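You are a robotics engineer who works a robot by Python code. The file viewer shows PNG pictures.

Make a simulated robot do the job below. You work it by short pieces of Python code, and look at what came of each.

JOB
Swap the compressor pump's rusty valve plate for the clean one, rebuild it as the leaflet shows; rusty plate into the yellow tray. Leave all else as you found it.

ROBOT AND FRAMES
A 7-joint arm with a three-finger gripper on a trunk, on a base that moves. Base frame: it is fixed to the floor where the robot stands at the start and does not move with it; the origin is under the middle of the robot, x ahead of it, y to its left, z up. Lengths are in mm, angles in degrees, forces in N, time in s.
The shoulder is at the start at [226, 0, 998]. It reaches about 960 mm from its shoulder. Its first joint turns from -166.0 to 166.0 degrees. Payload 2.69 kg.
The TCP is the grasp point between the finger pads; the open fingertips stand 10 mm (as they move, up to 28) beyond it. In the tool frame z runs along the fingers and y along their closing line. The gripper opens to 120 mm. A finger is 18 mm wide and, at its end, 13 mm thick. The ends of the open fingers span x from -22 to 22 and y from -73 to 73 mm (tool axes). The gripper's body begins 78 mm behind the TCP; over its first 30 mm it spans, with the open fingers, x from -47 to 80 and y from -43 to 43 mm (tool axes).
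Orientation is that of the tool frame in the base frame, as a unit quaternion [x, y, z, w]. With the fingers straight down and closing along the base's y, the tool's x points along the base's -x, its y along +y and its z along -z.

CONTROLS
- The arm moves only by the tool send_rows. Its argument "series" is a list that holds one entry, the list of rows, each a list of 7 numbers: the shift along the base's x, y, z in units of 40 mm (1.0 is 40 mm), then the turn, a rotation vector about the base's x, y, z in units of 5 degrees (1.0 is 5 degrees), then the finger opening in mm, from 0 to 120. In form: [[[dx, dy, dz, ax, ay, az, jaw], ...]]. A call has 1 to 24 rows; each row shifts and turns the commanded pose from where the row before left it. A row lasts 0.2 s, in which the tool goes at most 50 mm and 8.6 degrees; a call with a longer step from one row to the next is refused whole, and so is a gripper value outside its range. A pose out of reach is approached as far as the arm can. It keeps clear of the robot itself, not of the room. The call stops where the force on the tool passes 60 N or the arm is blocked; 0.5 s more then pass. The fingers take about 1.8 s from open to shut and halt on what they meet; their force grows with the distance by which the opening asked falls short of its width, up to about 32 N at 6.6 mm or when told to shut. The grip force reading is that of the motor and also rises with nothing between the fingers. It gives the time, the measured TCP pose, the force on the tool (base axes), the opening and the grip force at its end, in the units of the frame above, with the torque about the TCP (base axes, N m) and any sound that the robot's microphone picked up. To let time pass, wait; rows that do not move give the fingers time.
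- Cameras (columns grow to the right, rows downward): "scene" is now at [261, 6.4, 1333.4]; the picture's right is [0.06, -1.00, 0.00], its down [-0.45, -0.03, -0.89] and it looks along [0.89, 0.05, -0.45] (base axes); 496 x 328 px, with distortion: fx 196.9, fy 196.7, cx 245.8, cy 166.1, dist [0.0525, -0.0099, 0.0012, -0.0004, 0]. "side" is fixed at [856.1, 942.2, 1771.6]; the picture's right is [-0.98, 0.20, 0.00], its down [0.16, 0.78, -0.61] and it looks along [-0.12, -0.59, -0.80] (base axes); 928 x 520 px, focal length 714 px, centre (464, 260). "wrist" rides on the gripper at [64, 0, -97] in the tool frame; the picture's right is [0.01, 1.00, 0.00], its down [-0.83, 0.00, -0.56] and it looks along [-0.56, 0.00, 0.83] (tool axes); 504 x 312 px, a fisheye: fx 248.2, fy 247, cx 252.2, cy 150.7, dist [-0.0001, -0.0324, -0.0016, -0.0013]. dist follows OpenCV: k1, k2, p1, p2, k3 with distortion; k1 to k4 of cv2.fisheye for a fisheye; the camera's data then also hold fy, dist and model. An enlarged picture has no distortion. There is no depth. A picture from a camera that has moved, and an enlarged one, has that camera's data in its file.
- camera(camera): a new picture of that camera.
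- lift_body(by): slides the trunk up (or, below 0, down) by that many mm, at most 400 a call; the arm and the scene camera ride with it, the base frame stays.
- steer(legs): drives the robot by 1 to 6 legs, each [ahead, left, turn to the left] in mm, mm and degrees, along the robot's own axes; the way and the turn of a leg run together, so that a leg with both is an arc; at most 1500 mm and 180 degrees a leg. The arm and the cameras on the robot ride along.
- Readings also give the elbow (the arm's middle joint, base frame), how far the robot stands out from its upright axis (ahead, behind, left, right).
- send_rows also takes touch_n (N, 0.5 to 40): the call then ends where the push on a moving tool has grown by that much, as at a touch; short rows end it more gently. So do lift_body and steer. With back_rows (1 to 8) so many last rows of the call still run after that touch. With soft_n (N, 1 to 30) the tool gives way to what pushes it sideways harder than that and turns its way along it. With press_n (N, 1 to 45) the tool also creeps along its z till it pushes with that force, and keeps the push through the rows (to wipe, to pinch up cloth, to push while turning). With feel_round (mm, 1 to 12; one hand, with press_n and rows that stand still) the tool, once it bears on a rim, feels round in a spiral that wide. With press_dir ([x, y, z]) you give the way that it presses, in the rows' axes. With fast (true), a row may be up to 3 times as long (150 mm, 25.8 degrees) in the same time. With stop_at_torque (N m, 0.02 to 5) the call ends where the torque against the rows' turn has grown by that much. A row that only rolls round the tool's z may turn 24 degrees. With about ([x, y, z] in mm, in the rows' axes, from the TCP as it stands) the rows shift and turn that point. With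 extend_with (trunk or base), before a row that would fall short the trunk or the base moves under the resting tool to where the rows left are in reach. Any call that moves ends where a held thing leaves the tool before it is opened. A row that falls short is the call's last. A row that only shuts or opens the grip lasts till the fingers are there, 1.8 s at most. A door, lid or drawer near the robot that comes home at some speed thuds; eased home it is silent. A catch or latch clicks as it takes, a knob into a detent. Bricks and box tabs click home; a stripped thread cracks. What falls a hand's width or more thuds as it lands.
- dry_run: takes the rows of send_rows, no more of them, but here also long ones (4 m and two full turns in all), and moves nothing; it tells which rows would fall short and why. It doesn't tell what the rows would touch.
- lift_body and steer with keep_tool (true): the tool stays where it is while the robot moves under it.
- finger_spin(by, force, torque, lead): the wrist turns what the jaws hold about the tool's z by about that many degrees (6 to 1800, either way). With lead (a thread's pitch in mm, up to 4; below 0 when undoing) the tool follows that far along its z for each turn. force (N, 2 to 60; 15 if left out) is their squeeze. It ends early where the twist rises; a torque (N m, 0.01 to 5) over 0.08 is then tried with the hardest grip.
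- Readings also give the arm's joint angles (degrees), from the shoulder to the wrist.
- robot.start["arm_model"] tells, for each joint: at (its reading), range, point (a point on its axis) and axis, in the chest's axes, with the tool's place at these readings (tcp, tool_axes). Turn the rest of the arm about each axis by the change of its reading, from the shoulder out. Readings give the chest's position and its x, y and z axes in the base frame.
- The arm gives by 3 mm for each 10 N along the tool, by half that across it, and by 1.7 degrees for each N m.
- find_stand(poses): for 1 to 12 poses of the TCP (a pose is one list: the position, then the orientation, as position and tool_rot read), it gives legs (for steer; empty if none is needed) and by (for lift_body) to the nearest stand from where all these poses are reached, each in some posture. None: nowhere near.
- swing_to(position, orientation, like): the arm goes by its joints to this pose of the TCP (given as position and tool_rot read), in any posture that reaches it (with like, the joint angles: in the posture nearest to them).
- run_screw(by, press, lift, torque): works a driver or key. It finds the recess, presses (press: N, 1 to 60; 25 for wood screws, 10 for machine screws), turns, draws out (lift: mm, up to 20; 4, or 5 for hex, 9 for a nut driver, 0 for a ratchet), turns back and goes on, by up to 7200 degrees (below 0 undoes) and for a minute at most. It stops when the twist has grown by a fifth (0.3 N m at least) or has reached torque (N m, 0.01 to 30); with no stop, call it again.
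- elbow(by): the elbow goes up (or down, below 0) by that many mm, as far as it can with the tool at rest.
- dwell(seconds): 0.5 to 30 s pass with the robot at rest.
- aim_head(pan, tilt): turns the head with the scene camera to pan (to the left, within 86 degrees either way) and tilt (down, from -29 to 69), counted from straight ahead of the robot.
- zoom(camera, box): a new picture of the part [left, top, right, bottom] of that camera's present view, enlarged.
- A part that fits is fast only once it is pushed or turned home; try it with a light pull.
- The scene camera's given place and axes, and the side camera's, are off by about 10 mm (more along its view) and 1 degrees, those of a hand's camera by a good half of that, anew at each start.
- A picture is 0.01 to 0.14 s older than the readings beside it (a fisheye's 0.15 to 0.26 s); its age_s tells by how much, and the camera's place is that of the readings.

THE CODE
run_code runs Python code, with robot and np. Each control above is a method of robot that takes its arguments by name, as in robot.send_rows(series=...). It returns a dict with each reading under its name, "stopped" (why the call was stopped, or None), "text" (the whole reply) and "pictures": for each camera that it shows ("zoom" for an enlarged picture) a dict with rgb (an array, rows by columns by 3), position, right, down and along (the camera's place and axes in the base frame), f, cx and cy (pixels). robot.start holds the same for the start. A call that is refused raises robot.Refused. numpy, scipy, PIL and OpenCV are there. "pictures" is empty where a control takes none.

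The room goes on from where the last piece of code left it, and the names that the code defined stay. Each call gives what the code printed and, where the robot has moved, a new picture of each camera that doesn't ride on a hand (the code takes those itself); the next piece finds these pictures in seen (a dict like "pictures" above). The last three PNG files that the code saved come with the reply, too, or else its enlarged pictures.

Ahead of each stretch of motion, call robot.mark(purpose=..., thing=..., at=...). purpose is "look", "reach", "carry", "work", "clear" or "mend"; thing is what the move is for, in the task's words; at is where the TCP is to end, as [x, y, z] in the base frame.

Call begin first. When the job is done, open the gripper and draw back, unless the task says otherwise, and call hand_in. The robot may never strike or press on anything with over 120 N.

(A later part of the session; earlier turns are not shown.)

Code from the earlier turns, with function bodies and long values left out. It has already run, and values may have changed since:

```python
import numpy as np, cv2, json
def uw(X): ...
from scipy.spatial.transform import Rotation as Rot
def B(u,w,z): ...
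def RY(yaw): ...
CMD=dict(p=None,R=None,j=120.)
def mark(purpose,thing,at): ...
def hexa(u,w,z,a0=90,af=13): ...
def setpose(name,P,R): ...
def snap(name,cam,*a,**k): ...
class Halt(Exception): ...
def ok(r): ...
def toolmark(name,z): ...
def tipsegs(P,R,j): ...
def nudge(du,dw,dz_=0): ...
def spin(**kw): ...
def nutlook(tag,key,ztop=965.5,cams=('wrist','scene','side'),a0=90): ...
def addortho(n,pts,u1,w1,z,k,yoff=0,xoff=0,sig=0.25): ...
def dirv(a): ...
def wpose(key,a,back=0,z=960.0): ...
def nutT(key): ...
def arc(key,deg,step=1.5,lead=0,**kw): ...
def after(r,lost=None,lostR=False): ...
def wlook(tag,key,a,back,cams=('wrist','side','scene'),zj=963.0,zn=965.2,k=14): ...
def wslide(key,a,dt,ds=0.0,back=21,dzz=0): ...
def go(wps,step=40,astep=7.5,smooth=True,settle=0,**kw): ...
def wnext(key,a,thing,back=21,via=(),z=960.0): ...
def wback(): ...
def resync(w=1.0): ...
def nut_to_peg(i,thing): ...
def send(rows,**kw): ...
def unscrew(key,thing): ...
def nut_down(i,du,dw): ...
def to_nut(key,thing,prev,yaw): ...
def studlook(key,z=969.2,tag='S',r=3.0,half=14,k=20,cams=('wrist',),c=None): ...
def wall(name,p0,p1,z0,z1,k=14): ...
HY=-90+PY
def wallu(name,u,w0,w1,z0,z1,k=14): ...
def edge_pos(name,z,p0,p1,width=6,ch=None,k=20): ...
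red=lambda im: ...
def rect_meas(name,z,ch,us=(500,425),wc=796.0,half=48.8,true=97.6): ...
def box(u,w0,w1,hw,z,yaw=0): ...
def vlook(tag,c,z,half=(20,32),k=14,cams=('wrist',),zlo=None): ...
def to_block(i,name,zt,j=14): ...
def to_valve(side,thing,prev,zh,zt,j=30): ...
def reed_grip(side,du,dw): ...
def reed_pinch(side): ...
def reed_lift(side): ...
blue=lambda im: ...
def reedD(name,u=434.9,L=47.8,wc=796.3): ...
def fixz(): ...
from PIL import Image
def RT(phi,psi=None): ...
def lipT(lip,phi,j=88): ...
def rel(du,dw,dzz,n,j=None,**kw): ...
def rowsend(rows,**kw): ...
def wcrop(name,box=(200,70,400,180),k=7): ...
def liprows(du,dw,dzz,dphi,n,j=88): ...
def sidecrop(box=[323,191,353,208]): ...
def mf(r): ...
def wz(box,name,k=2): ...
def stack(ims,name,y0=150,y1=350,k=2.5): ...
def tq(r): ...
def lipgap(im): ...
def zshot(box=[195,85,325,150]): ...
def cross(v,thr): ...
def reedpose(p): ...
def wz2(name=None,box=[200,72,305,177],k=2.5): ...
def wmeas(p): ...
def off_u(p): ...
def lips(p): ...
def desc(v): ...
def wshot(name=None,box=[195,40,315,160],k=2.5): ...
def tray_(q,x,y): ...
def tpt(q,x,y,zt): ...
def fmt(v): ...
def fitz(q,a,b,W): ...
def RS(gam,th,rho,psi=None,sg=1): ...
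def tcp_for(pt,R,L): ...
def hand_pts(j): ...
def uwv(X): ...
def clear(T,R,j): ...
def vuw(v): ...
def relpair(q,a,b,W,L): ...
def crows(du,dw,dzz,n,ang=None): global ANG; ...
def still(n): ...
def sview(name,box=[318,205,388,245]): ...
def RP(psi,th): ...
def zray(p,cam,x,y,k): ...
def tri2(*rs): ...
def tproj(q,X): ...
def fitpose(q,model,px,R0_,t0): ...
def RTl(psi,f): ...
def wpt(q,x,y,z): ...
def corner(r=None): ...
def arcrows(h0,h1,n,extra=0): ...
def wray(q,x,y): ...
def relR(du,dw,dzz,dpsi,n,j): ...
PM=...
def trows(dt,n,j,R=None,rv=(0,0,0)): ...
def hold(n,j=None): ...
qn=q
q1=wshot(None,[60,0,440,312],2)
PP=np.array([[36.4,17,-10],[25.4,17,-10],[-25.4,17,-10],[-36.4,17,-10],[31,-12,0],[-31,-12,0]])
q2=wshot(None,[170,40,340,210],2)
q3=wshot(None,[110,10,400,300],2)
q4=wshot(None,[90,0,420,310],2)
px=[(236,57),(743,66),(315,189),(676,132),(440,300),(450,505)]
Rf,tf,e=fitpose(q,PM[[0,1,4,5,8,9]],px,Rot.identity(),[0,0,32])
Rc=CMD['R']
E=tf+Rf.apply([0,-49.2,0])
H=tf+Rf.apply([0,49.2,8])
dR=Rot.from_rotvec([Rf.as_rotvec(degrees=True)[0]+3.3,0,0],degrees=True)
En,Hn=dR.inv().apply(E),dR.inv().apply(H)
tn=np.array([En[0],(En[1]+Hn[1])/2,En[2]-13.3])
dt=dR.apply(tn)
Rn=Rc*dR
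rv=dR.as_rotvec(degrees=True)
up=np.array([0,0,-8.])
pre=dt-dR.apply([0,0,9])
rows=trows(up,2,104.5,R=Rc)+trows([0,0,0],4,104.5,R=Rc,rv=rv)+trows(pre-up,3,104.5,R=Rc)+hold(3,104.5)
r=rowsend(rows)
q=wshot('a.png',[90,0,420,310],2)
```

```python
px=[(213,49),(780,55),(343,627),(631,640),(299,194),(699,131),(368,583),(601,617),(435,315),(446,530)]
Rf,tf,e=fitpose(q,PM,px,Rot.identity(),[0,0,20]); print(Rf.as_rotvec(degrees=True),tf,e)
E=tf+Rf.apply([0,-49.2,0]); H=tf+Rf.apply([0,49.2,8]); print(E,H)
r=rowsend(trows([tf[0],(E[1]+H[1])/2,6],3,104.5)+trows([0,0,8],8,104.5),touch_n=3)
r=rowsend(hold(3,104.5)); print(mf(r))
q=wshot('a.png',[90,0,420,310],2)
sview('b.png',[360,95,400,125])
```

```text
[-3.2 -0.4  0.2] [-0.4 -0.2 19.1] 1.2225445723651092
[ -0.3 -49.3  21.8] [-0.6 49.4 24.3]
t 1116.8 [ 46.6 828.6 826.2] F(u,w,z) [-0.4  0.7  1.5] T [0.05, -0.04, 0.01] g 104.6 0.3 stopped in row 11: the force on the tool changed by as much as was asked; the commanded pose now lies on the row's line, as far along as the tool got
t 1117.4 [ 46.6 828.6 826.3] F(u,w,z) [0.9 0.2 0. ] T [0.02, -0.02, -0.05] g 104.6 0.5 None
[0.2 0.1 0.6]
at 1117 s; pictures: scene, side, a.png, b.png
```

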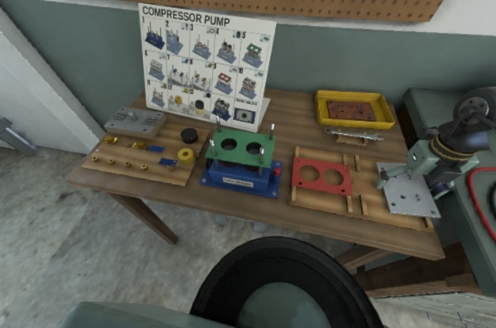

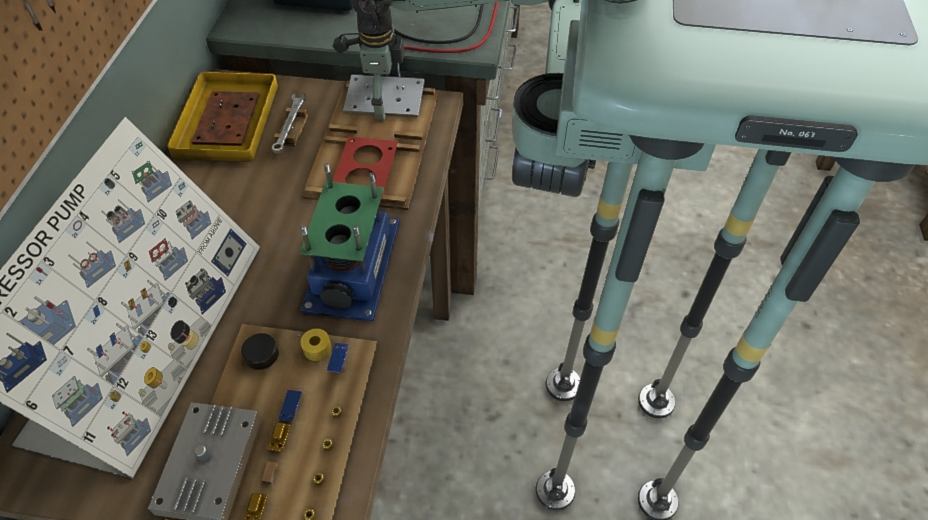

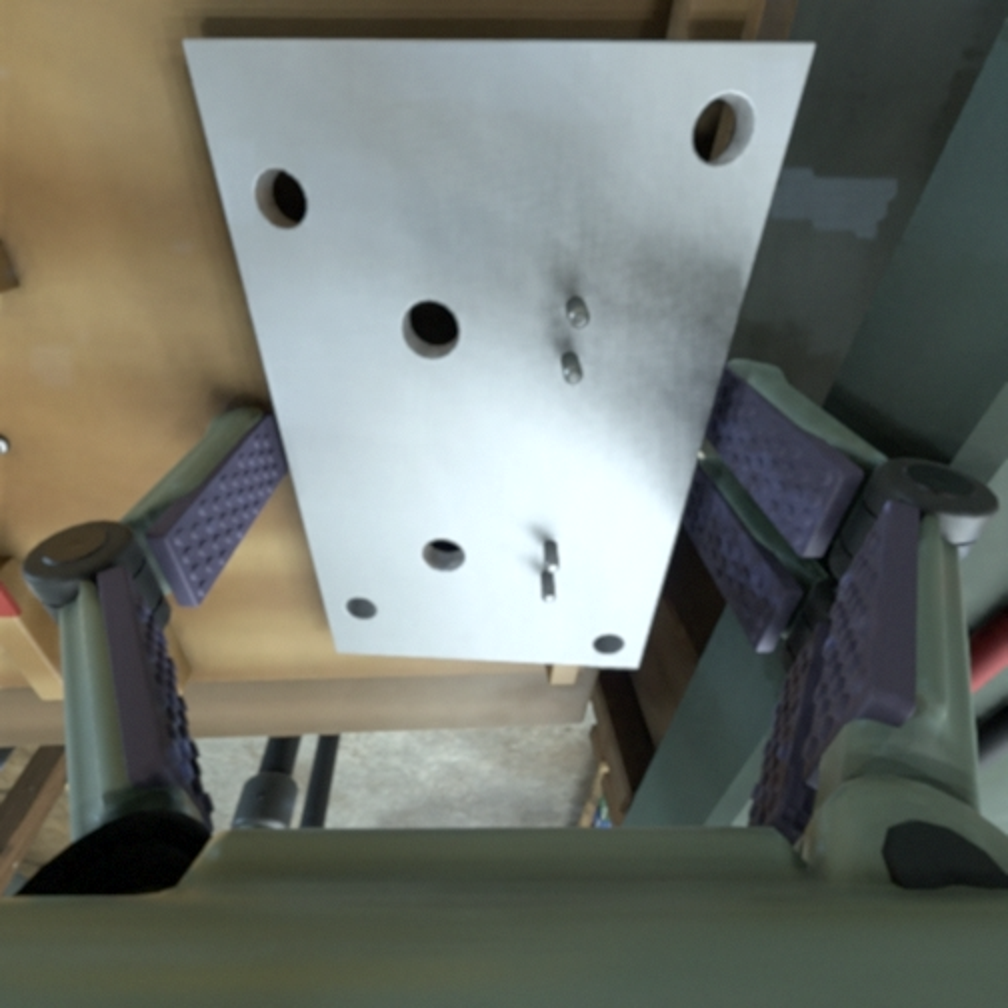

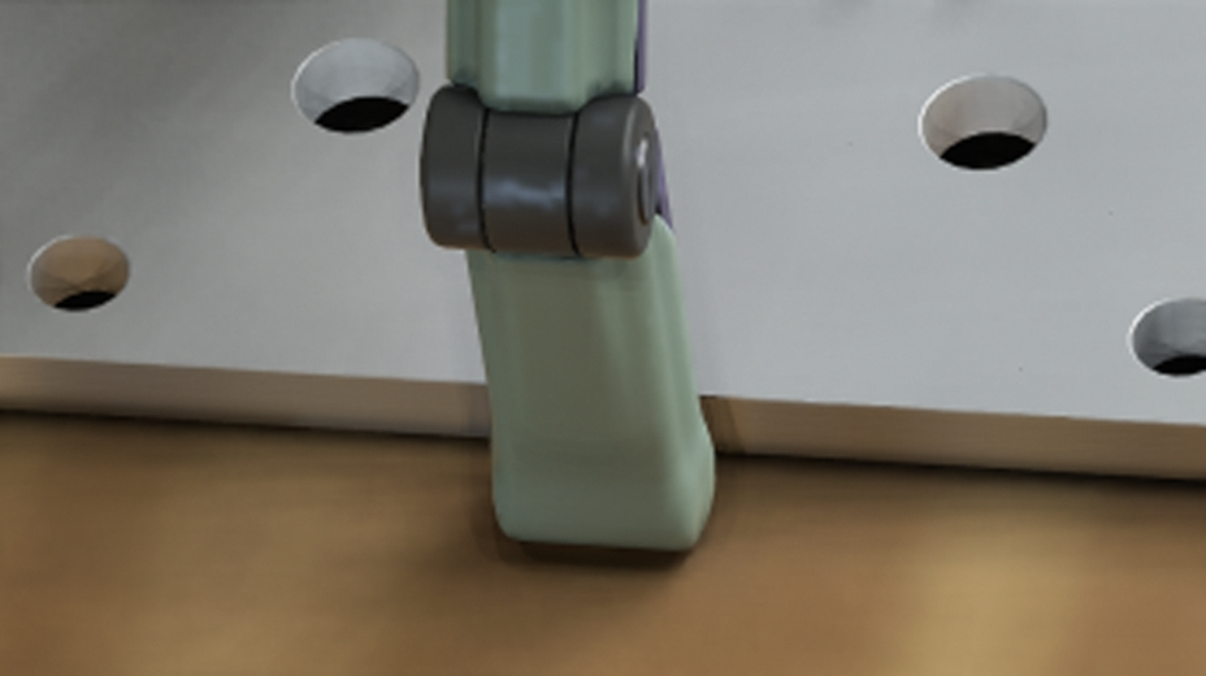

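```python
px=[(183,39),(816,43),(336,652),(639,669),(281,198),(723,128),(361,608),(609,644),(431,329),(443,555)]
Rf,tf,e=fitpose(q,PM,px,Rot.identity(),[0,0,10]); print(Rf.as_rotvec(degrees=True),tf,e)
E=tf+Rf.apply([0,-49.2,0]); H=tf+Rf.apply([0,49.2,8]); print(E,H)
r=rowsend(trows([0,0,-0.6],1,86)+hold(4,86)); print(mf(r))
q=wshot('a.png',[90,0,420,310],2)
sview('b.png',[360,95,400,125])
```

```text
[-3.7 -0.4  0.1] [-0.3 -0.2  8.3] 1.2709515864957552
[ -0.2 -49.3  11.4] [-0.5 49.4 13.1]
t 1119.0 [ 47.7 828.2 829.1] F(u,w,z) [ 1.5 -0.4  3.9] T [0.14, -0.06, -0.01] g 98.4 31.9 None
[ 1.  -0.2  4.5]
at 1119 s; pictures: scene, side, a.png, b.png
```

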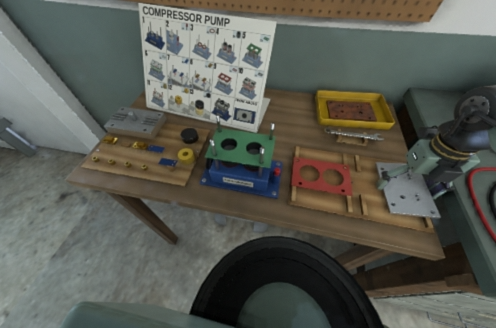

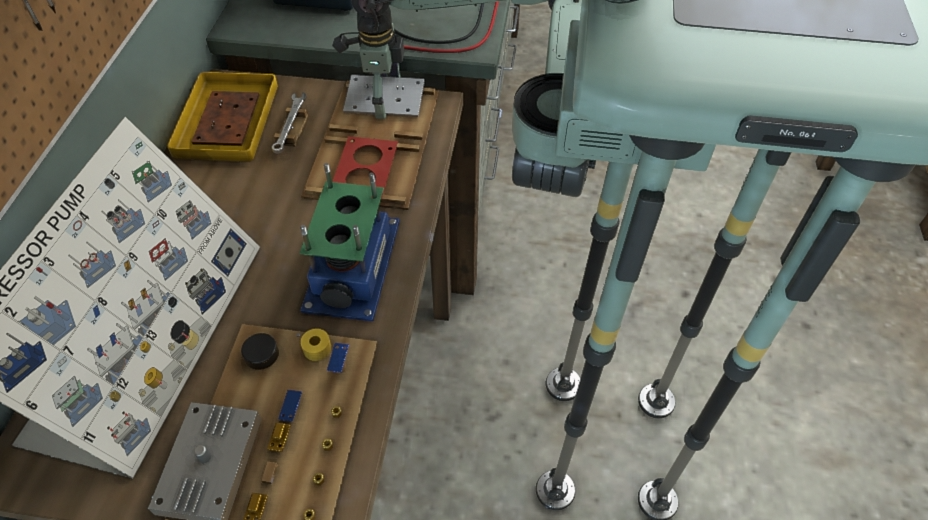

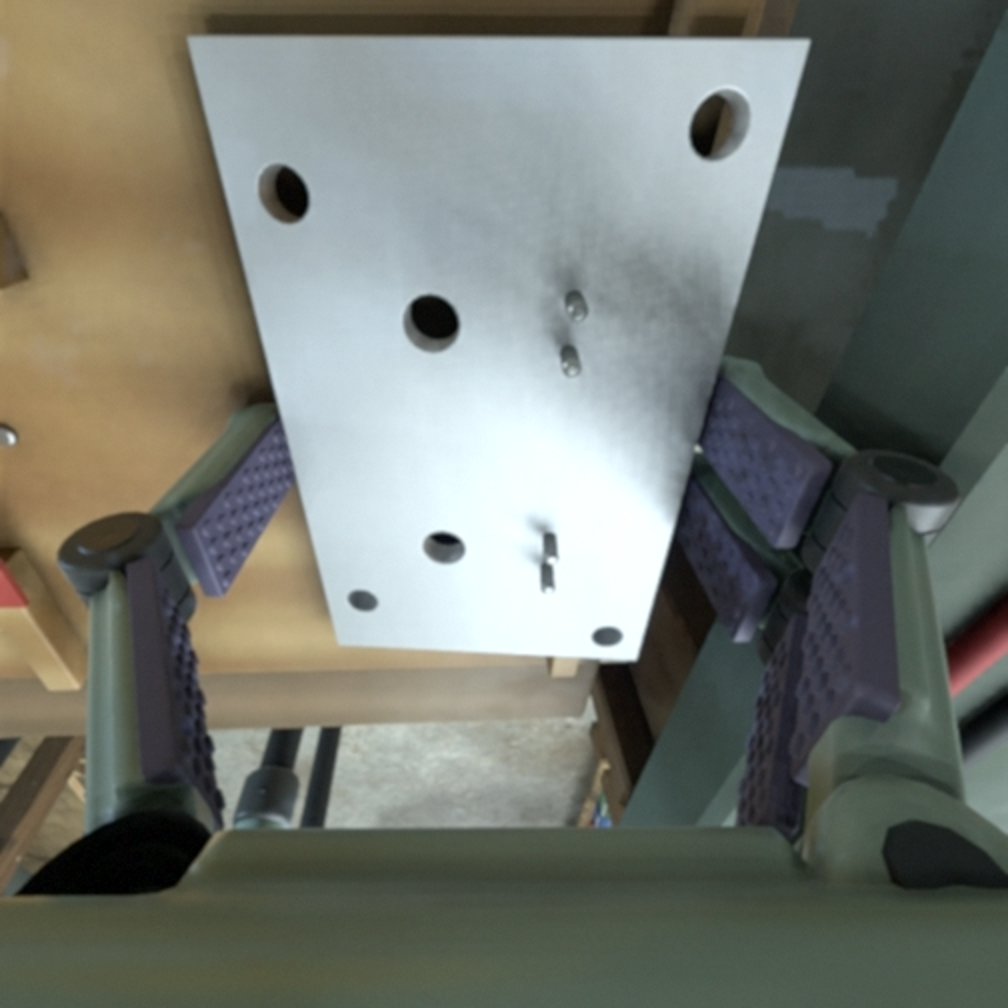

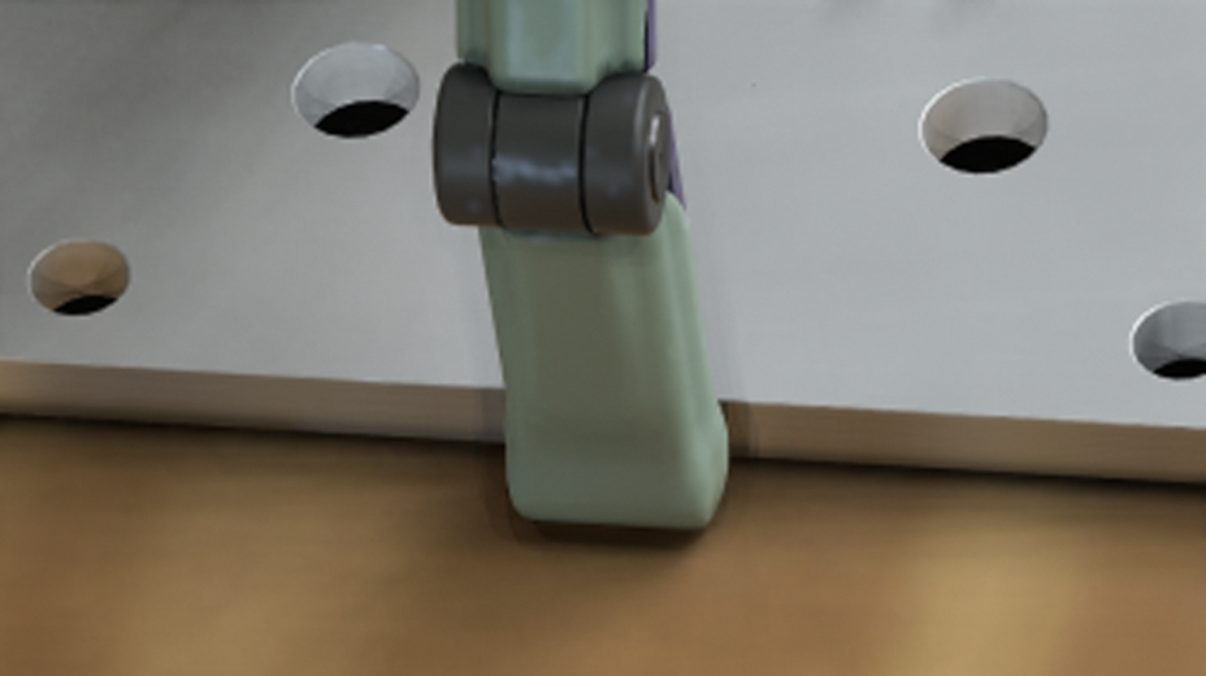

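```python
px=[(188,36),(811,39),(339,645),(637,661),(284,193),(720,124),(363,600),(607,636),(432,322),(444,547)]
Rf,tf,e=fitpose(q,PM,px,Rot.identity(),[0,0,10]); print(Rf.as_rotvec(degrees=True),tf,e)
E=tf+Rf.apply([0,-49.2,0]); H=tf+Rf.apply([0,49.2,8]); print(E,H)
mark('carry','clean valve plate',(464.8,797.3,939))
r=rowsend(rel(0.5,0,8,8,86)+hold(3,86)); print(mf(r))
q=wshot('a.png',[90,0,420,310],2)
sview('b.png',[360,95,400,125])
```

```text
[-3.7 -0.1  0.1] [ 0.3 -0.2 10.6] 1.1906669985343115
[  0.4 -49.3  13.7] [ 0.2 49.5 15.4]
t 1121.3 [ 45.9 827.7 831.8] F(u,w,z) [ 0.6 -0.1 -9. ] T [0.0, -0.02, 0.04] g 98.4 32.3 None
[ 0.5 -0.3 -8.1]
at 1121 s; pictures: scene, side, a.png, b.png
```

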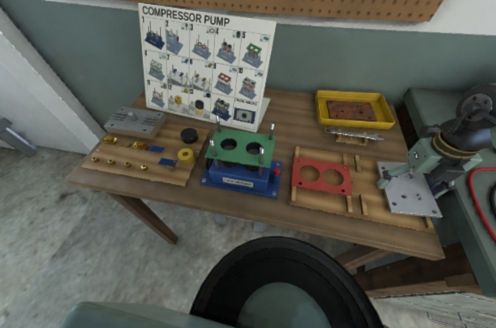

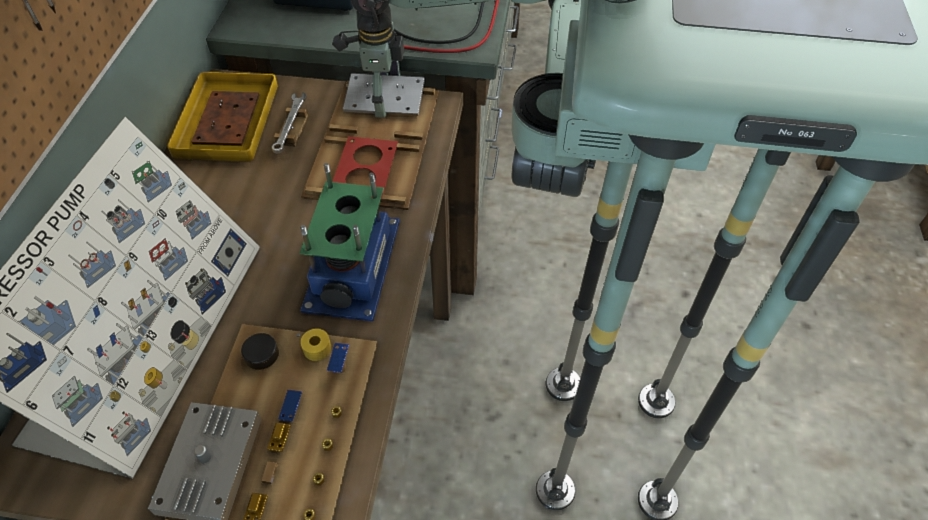

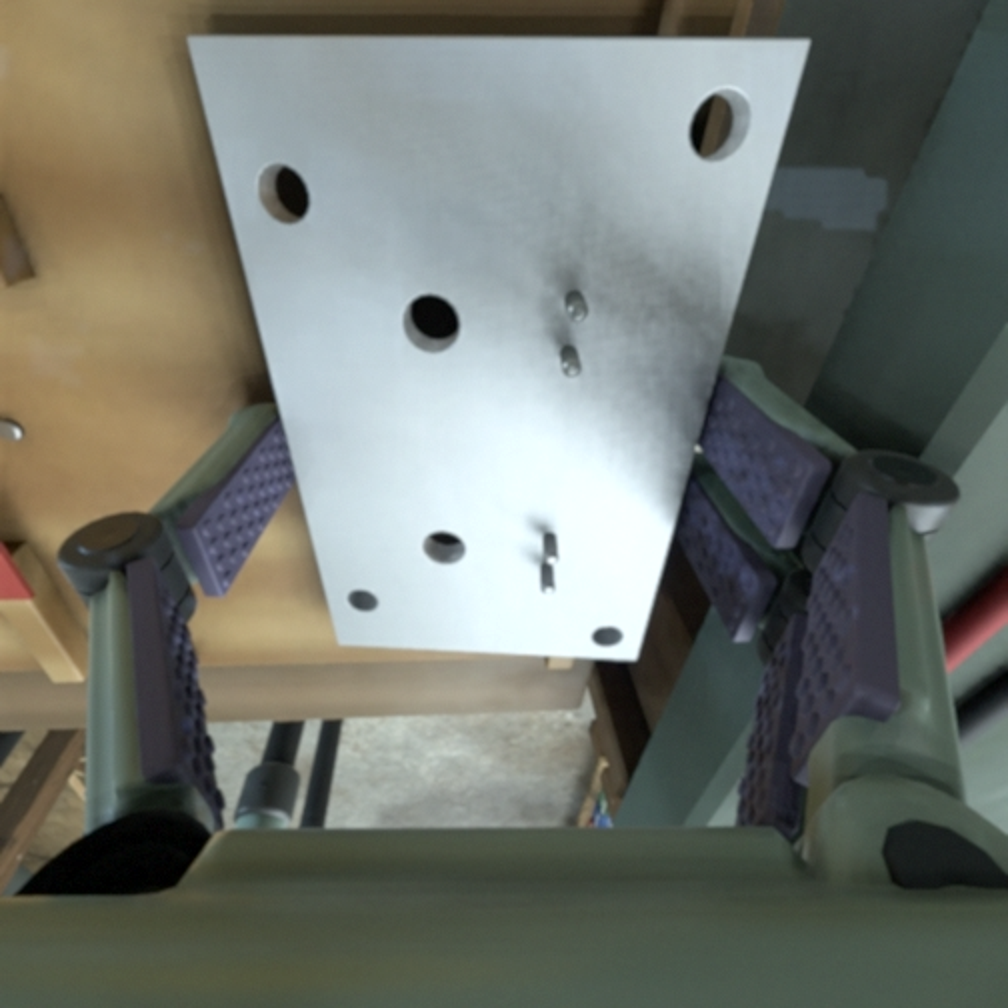

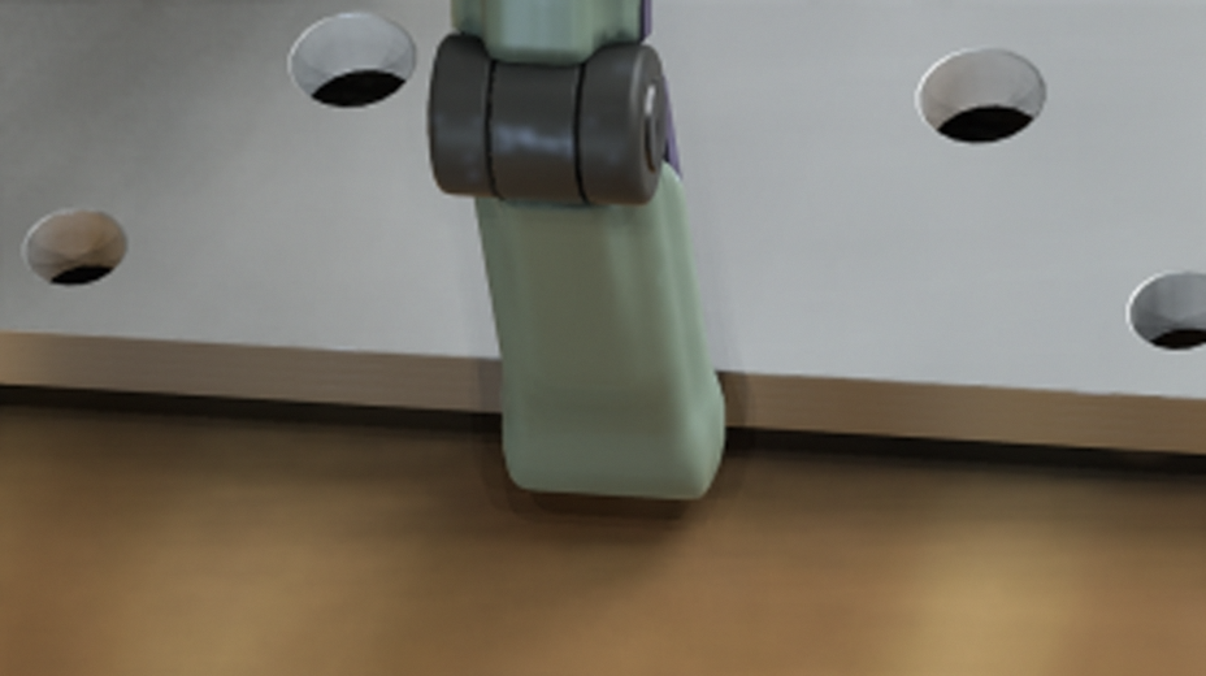

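```python
q=wshot('a.png',[30,0,470,312],2)
z=robot.zoom(camera='side',box=[315,70,445,165])['pictures']['zoom']; Image.fromarray(z['rgb']).save('b.png'); ZS=z
print(uw(q['tp']))
```

```text
[ 45.1 827.9 830.8]
at 1121 s; pictures: a.png, b.png
```

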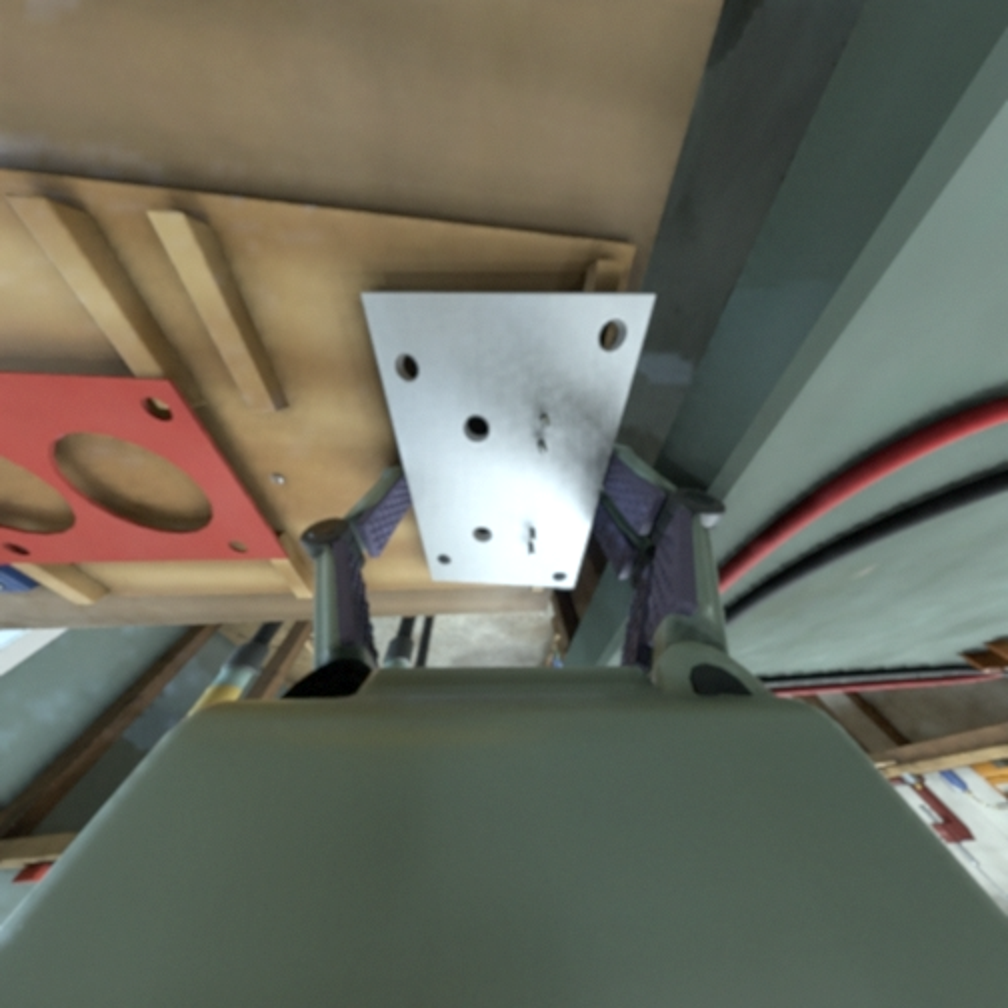

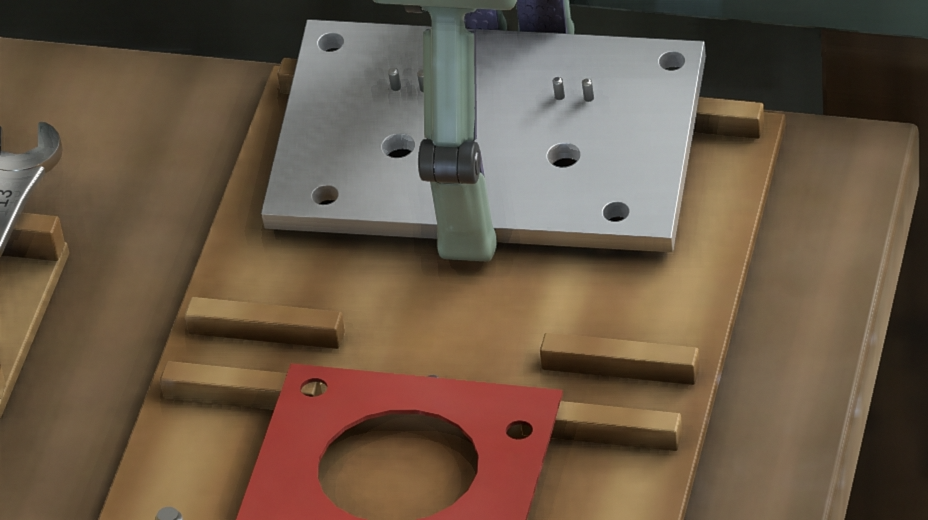

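```python
def spt(Z,cam,x,y,k,z):
    o,d=zray(Z,cam,x,y,k); return uw(o+d*(z-o[2])/d[2])
b=spt(ZS,'side',338,347,1,804.5); print('bottom',b)
for zt in (812,814.5,816):
    print(zt,[fmt(spt(ZS,'side',x,y,1,zt)[:2]) for x,y in [(192,297),(342,311),(337,328),(545,334),(541,351),(699,347),(764,103),(760,120),(290,364),(562,390)]])
print('wrist',[fmt(wpt(q,x,y,814.5)) for x,y in [(147,211),(181,211),(250,406),(274,408),(597,260),(627,260)]], fmt(wpt(q,288,408,804.5)))
print('gasket',[fmt(wpt(q,x,y,816.5)) for x,y in [(168,379),(287,559)]])
o,d=zray(ZS,'side',337,328,1); O,D=wray(q,250,406); print(tri2((o,d),(B(*O),B(*D)/np.linalg.norm(D))))
```

```text
bottom [153.6 861.8 804.5]
812 ['[143.18, 917.19]', '[142.87, 861.97]', '[151.85, 861.70]', '[144.53, 787.36]', '[153.40, 787.03]', '[143.50, 731.67]', '[8.04, 730.58]', '[17.96, 730.46]', '[172.44, 873.95]', '[172.03, 775.74]']
814.5 ['[145.84, 916.12]', '[145.53, 861.04]', '[154.49, 860.78]', '[147.19, 786.63]', '[156.04, 786.31]', '[146.17, 731.09]', '[11.06, 730.00]', '[20.96, 729.88]', '[175.03, 873.00]', '[174.62, 775.04]']
816 ['[147.44, 915.49]', '[147.13, 860.49]', '[156.08, 860.23]', '[148.79, 786.20]', '[157.63, 785.87]', '[147.77, 730.74]', '[12.87, 729.65]', '[22.75, 729.54]', '[176.59, 872.43]', '[176.18, 774.62]']
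wrist ['[149.72, 916.06, 814.50]', '[140.71, 916.73, 814.50]', '[149.59, 863.83, 814.50]', '[140.78, 863.37, 814.50]', '[16.58, 915.22, 814.50]', '[6.15, 915.93, 814.50]'] [142.65, 861.07, 804.50]
gasket ['[171.26, 872.97, 816.50]', '[172.24, 776.12, 816.50]']
(array([151.7, 862.5, 811.7]), np.float64(0.7059238517280062))
at 1121 s; pictures: none, as the robot has not moved
```

```python
PB=tf+Rf.apply([0,0,8])
def Rpl(psi): return RY(psi)*Rf.inv()
def Tpl(u,w,z,psi): return tcp_for((u,w,z),Rpl(psi),PB)
CMD['R']=Rn; CMD['j']=86
mark('mend','clean valve plate',Tpl(79.5,824.5,813,HY))
wps=[((50,828,841),Rn,86,3),(Tpl(70,826,828,-172),Rpl(-172),86,7),(Tpl(80,824.5,828,-150),Rpl(-150),86,7),(Tpl(79.5,824.5,826,HY),Rpl(HY),86),(Tpl(79.5,824.5,821,HY),Rpl(HY),86,3)]
r=go(wps,astep=6,settle=3)
q=wshot('a.png',[90,0,420,310],2)
sview('b.png',[315,60,445,165])
print(uw(q['tp']+q['tR'].apply(PB)))
```

```text
t1126.4 read [78.4, 826.7, 842.4] F [0.2, 0.3, -7.8] T [0.03, -0.02, 0.02] g 98.4 31.7 J [94, 96, -82, 111, -80, 98, -72]
    est [79.12, 825.33, 840.17] rot [3.06, -2.72, -90.23] (loaded)
t1127.3 read [78.5, 826.8, 842.6] F [-0.6, 0.0, -8.1] T [-0.02, -0.0, 0.02] g 98.4 31.6 J [94, 96, -82, 111, -80, 98, -72]
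    mean force: [-0.06, -0.37, -8.65]
    est [79.12, 825.33, 839.55] rot [3.02, -2.77, -90.23] (loaded)
[ 79.  825.8 825.2]
at 1127 s; pictures: scene, side, a.png, b.png
```

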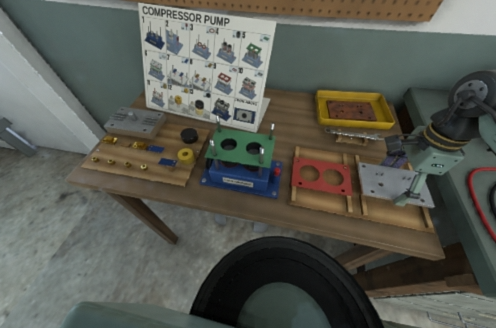

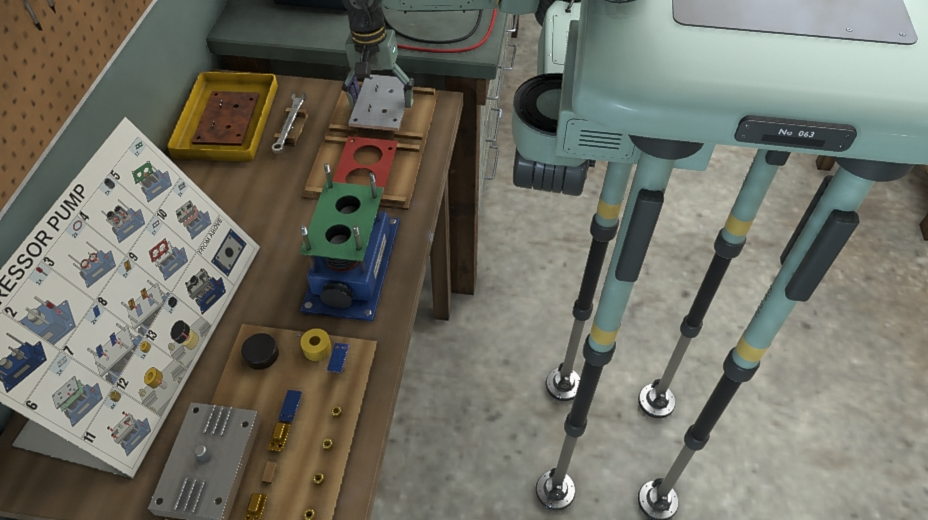

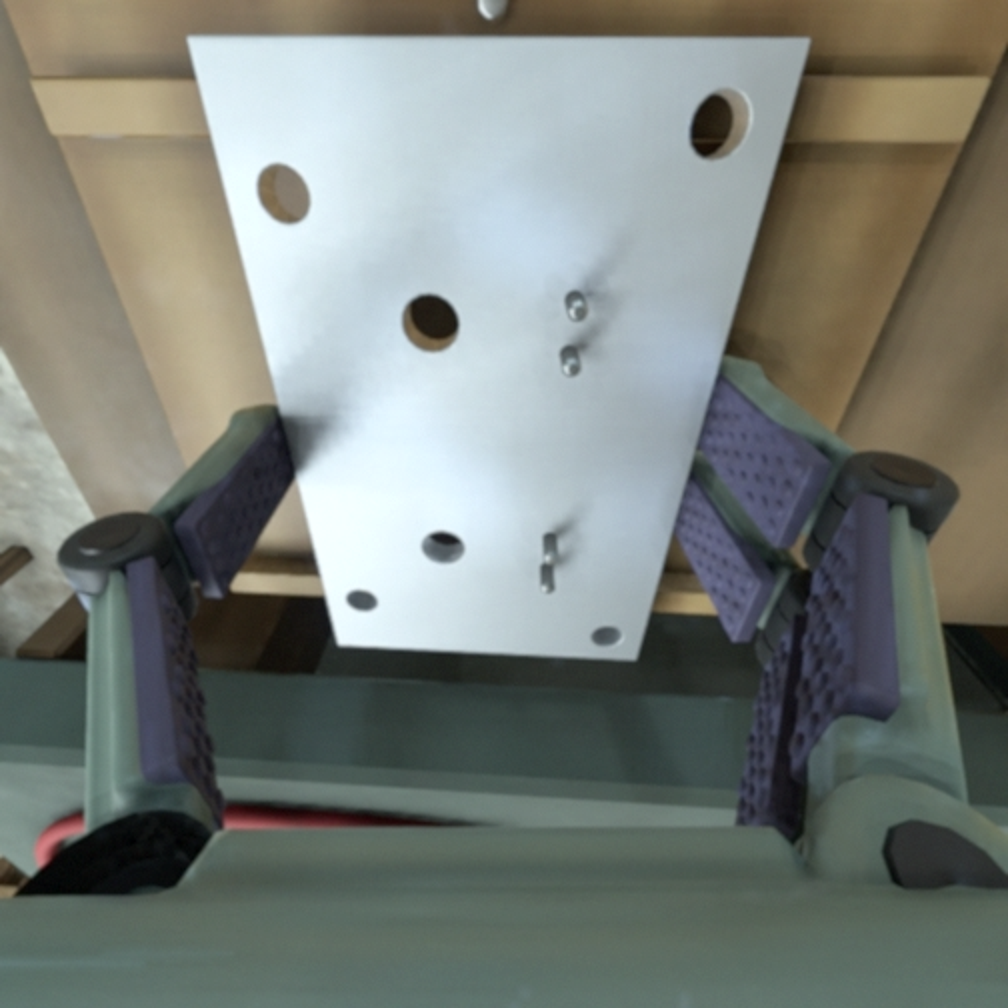

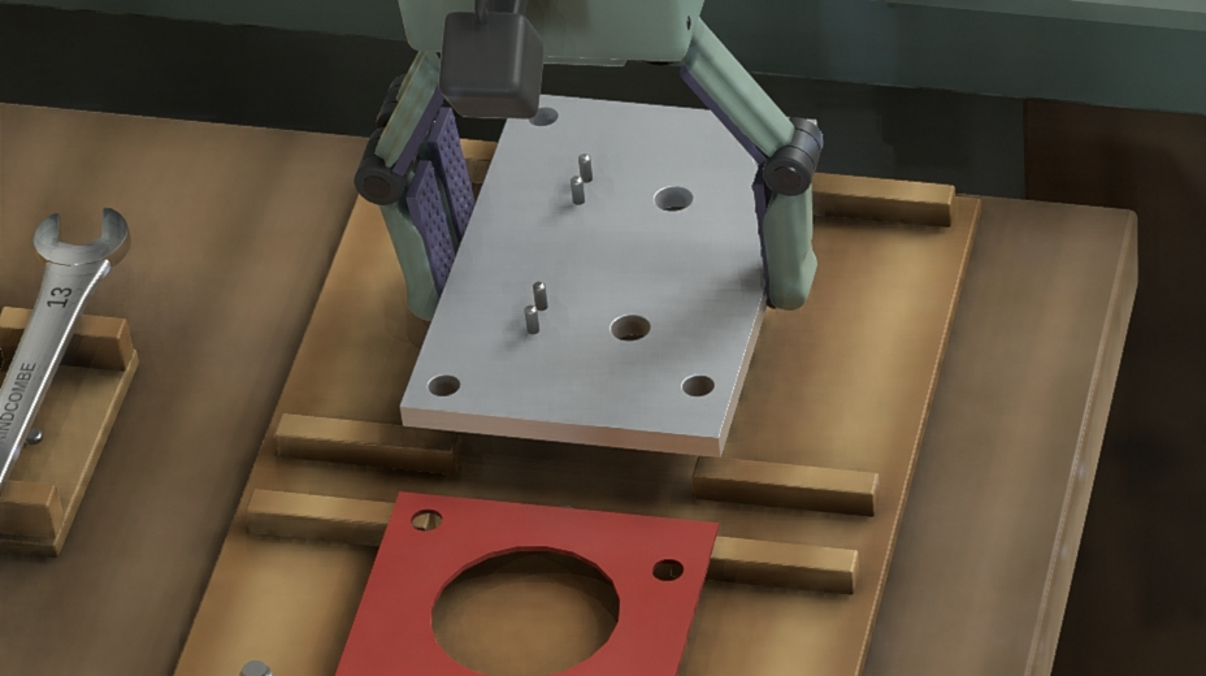

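```python
a,b,c,d=[wpt(q,x,y,814) for x,y in [(30,79),(990,76),(50,135),(965,141)]]; print(a,b,c,d, wpt(q,260,594,814))
pc=uw(q['tp']+q['tR'].apply(PB)); du=(a[0]+b[0])/2-72.5-pc[0]; dw=(a[1]+b[1])/2-pc[1]; print(du,dw)
du=float(np.clip(du,-2,2)); dw=float(np.clip(dw,-3,3))
r=rowsend(rel(du,dw,-6,3,86)+rel(0,0,-12,8,86),touch_n=6)
r=rowsend(rel(0,0,-1.5,1,86)+hold(3,86)); print(mf(r))
q=wshot('a.png',[90,0,420,310],2)
print(uw(q['tp']+q['tR'].apply(PB)))
sview('b.png',[315,60,445,165])
```

```text
[152.4 732.2 814. ] [151.5 918.5 814. ] [143.1 731.7 814. ] [141.5 919.  814. ] [  5.6 741.2 814. ]
0.44315022733516685 -0.43372543205123293
t 1129.6 [ 80.  827.4 832.1] F(u,w,z) [ 0.4  0.2 -7.5] T [-0.05, -0.02, -0.01] g 98.4 32.4 stopped in row 9: the force on the tool changed by as much as was asked; the commanded pose now lies on the row's line, as far along as the tool got
t 1130.5 [ 79.8 827.5 832.1] F(u,w,z) [ 0.3 -1.  -5.3] T [0.0, -0.06, 0.01] g 98.4 31.7 None
[-0.2 -0.1 -5.8]
[ 78.9 826.2 813.6]
at 1131 s; pictures: scene, side, a.png, b.png
```

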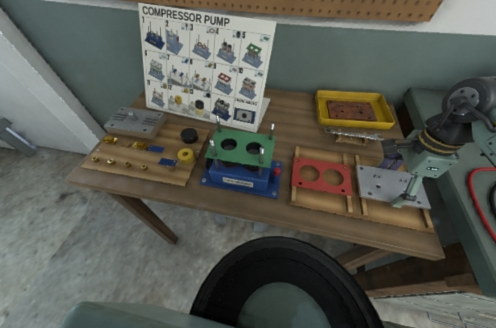

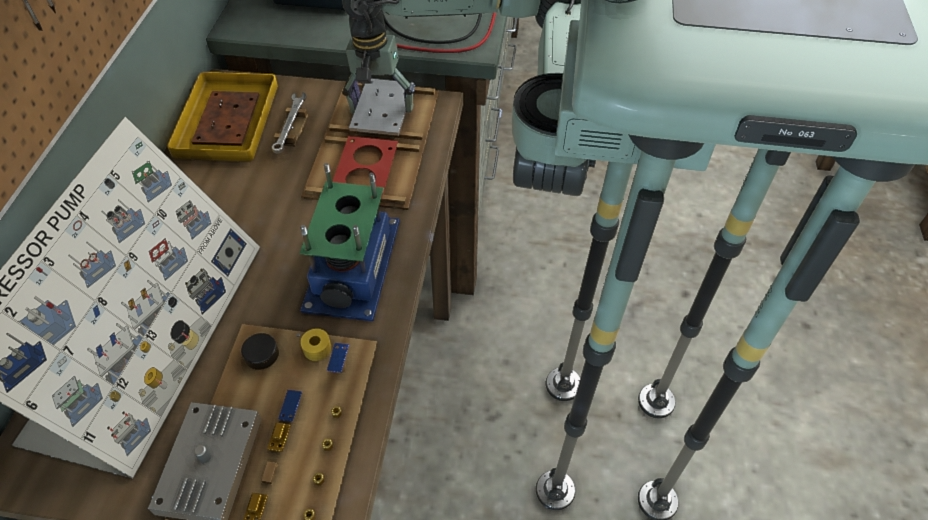

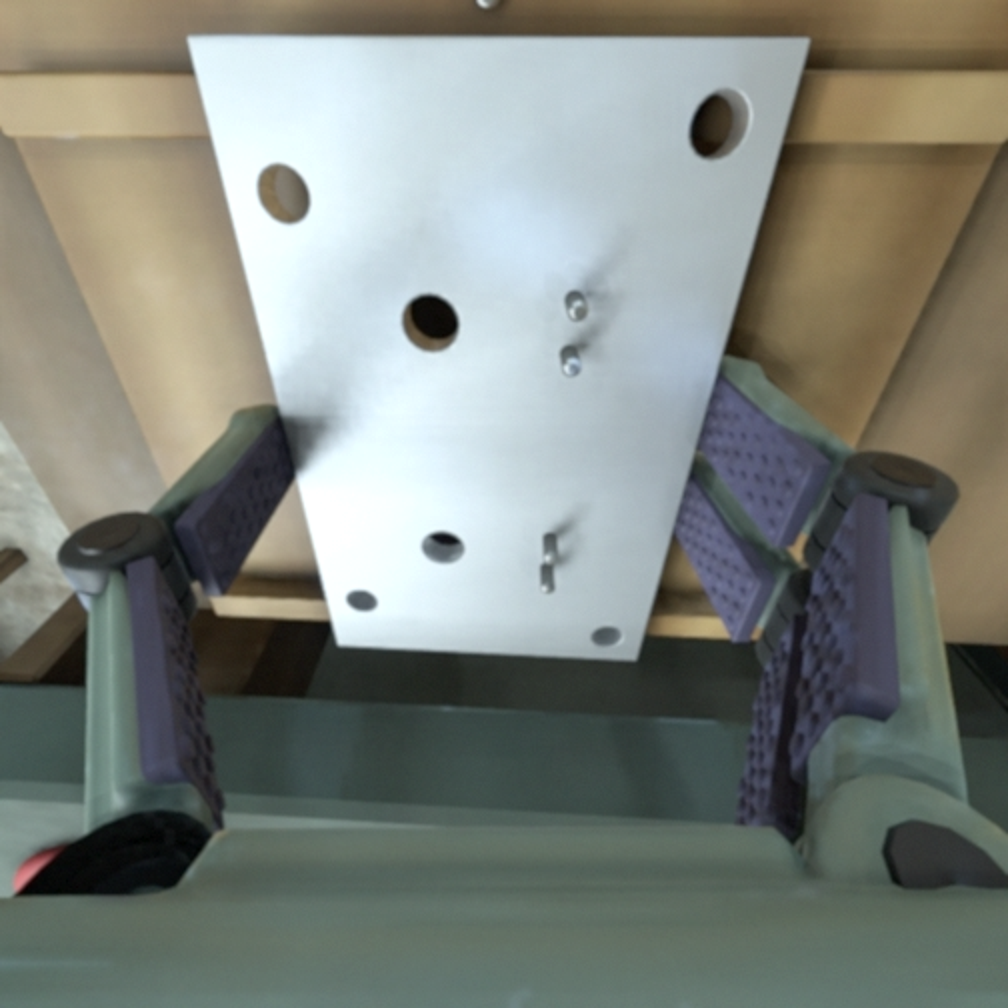

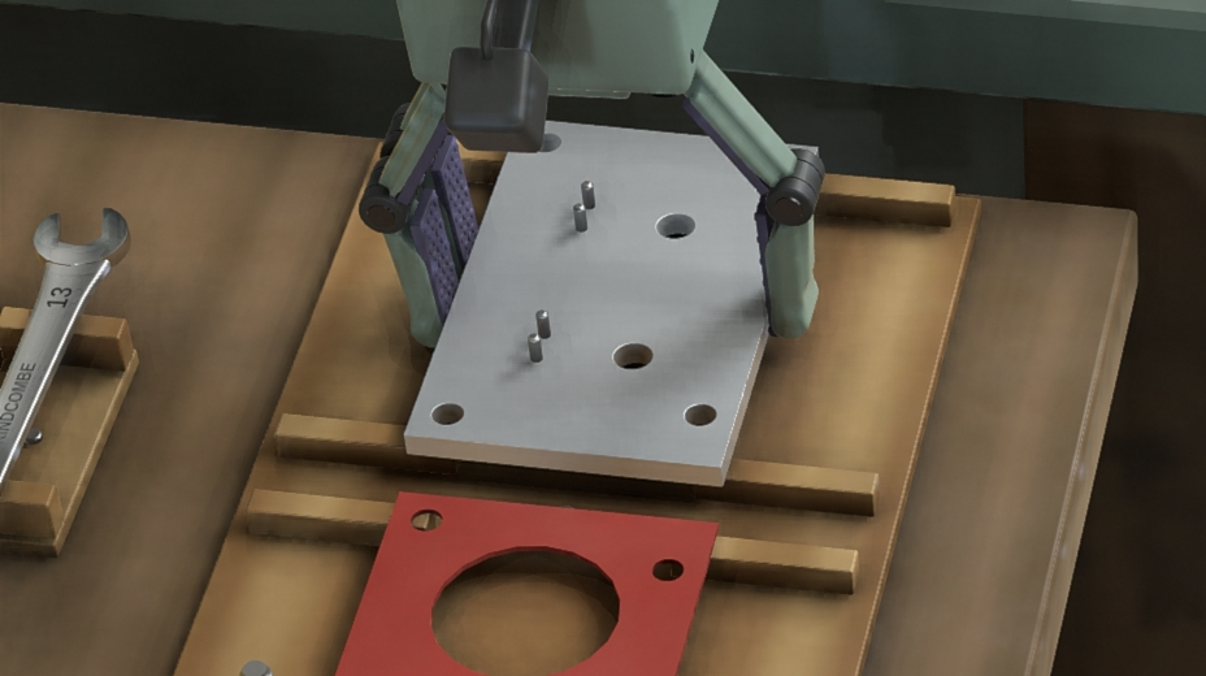

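```python
off=vuw(q['tR'].apply(tf)); print(off)
rv=(RY(HY)*Rpl(HY).inv()).as_rotvec(degrees=True)
d=B(off[0],off[1],off[2]+8.5)-B(0,0,0)
rows=rel(0,0,-1.9,1,86)+hold(1,104.5)+[list(d/40/2)+list(rv/5/2)+[104.5]]*2+hold(3,104.5)
r=rowsend(rows); CMD['R']=RY(HY); print(mf(r))
q=wshot('a.png',[90,0,420,310],2)
```

```text
[  0.4  -0.8 -10.6]
t 1132.2 [ 81.7 823.4 825.8] F(u,w,z) [ 0.3 -0.3  0.6] T [0.01, 0.02, 0.01] g 105.0 0.1 None
[-0.1 -0.  -0.1]
at 1132 s; pictures: scene, side, a.png
```

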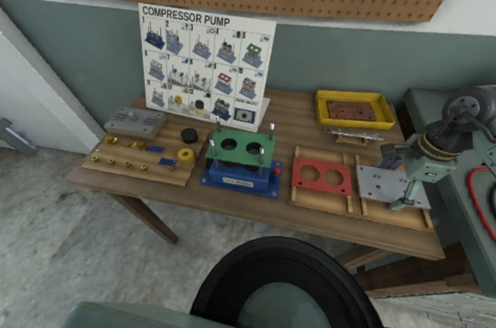

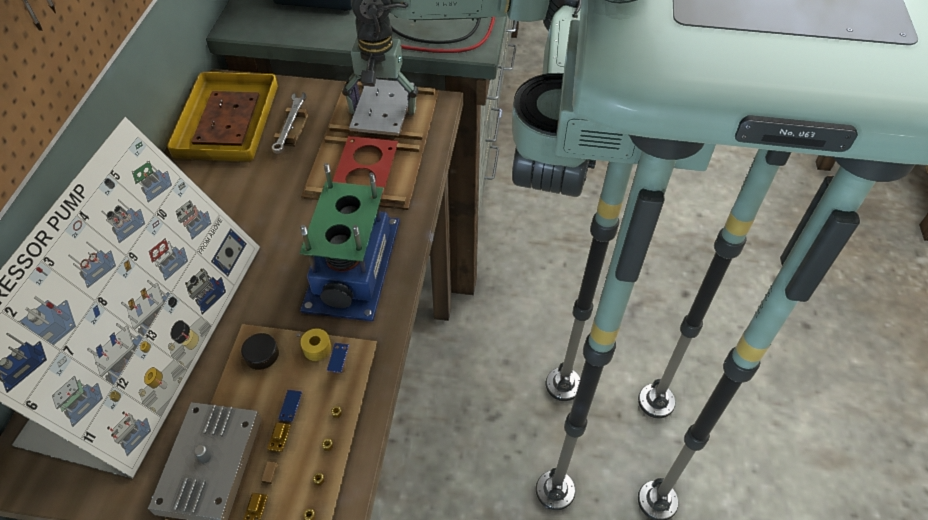

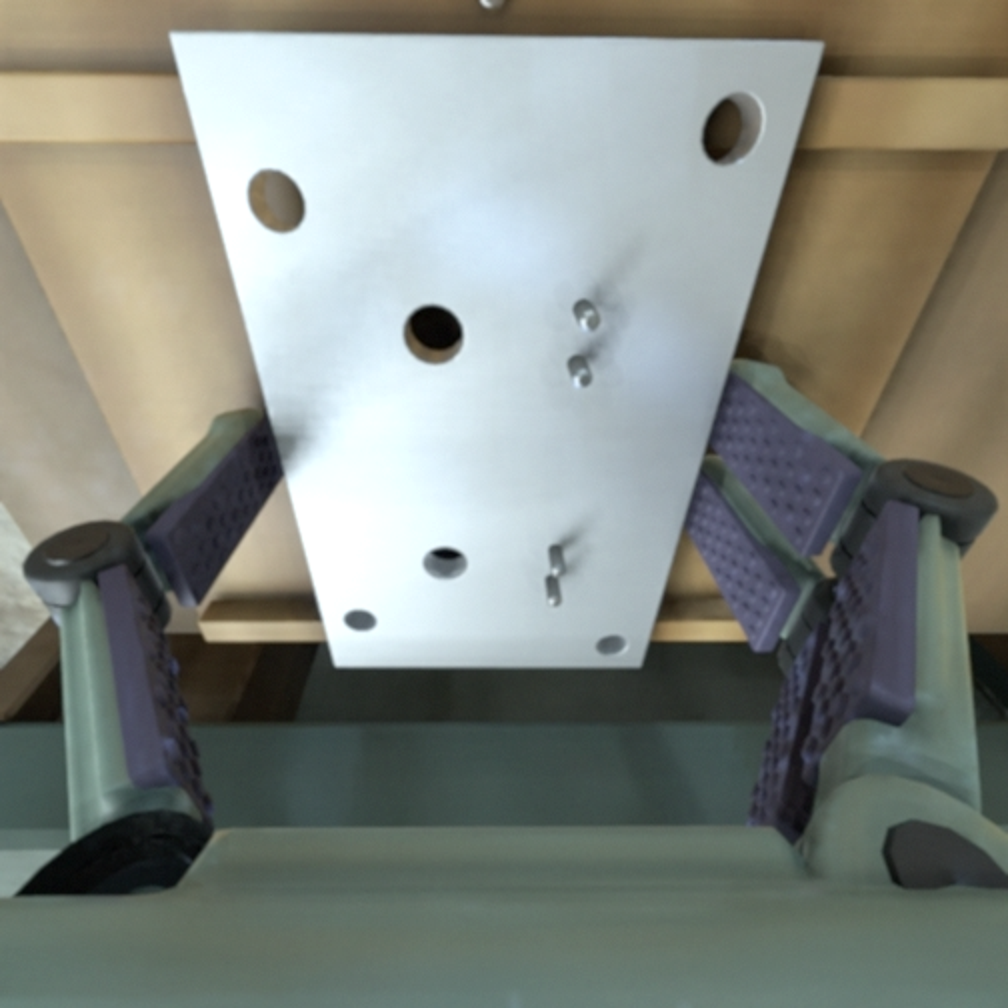

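```python
px=[(169,31),(824,42),(334,667),(643,667),(276,200),(734,128),(359,620),(611,645),(433,334),(445,563)]
Rf,tf,e=fitpose(q,PM,px,Rot.identity(),[0,0,6]); print(Rf.as_rotvec(degrees=True),tf,e)
r=rowsend(trows([tf[0],tf[1],tf[2]-7.5],1,104.5)+hold(4,86)); print(mf(r))
qa=wshot('a.png',[90,0,420,310],2)
mark('carry','clean valve plate',(464.8,797.3,933))
r=rowsend(rel(0,0,6,2,86)+rel(2,0,14,2,86)+hold(3,86)); print(mf(r))
q=wshot('b.png',[90,0,420,310],2)
```

```text
[-0.3 -0.1  0.2] [-0.2  0.7  5.4] 2.5994265755975903
t 1133.7 [ 81.  825.7 829.2] F(u,w,z) [-0.2  2.2  0.7] T [0.15, 0.26, -0.06] g 98.2 31.7 None
[-0.5  0.3  1.1]
t 1135.2 [ 82.7 825.6 849.7] F(u,w,z) [ 0.2 -0.2 -8.8] T [0.01, 0.0, -0.01] g 98.2 31.7 None
[ 0.1 -0.1 -8.4]
at 1135 s; pictures: scene, side, a.png, b.png
```

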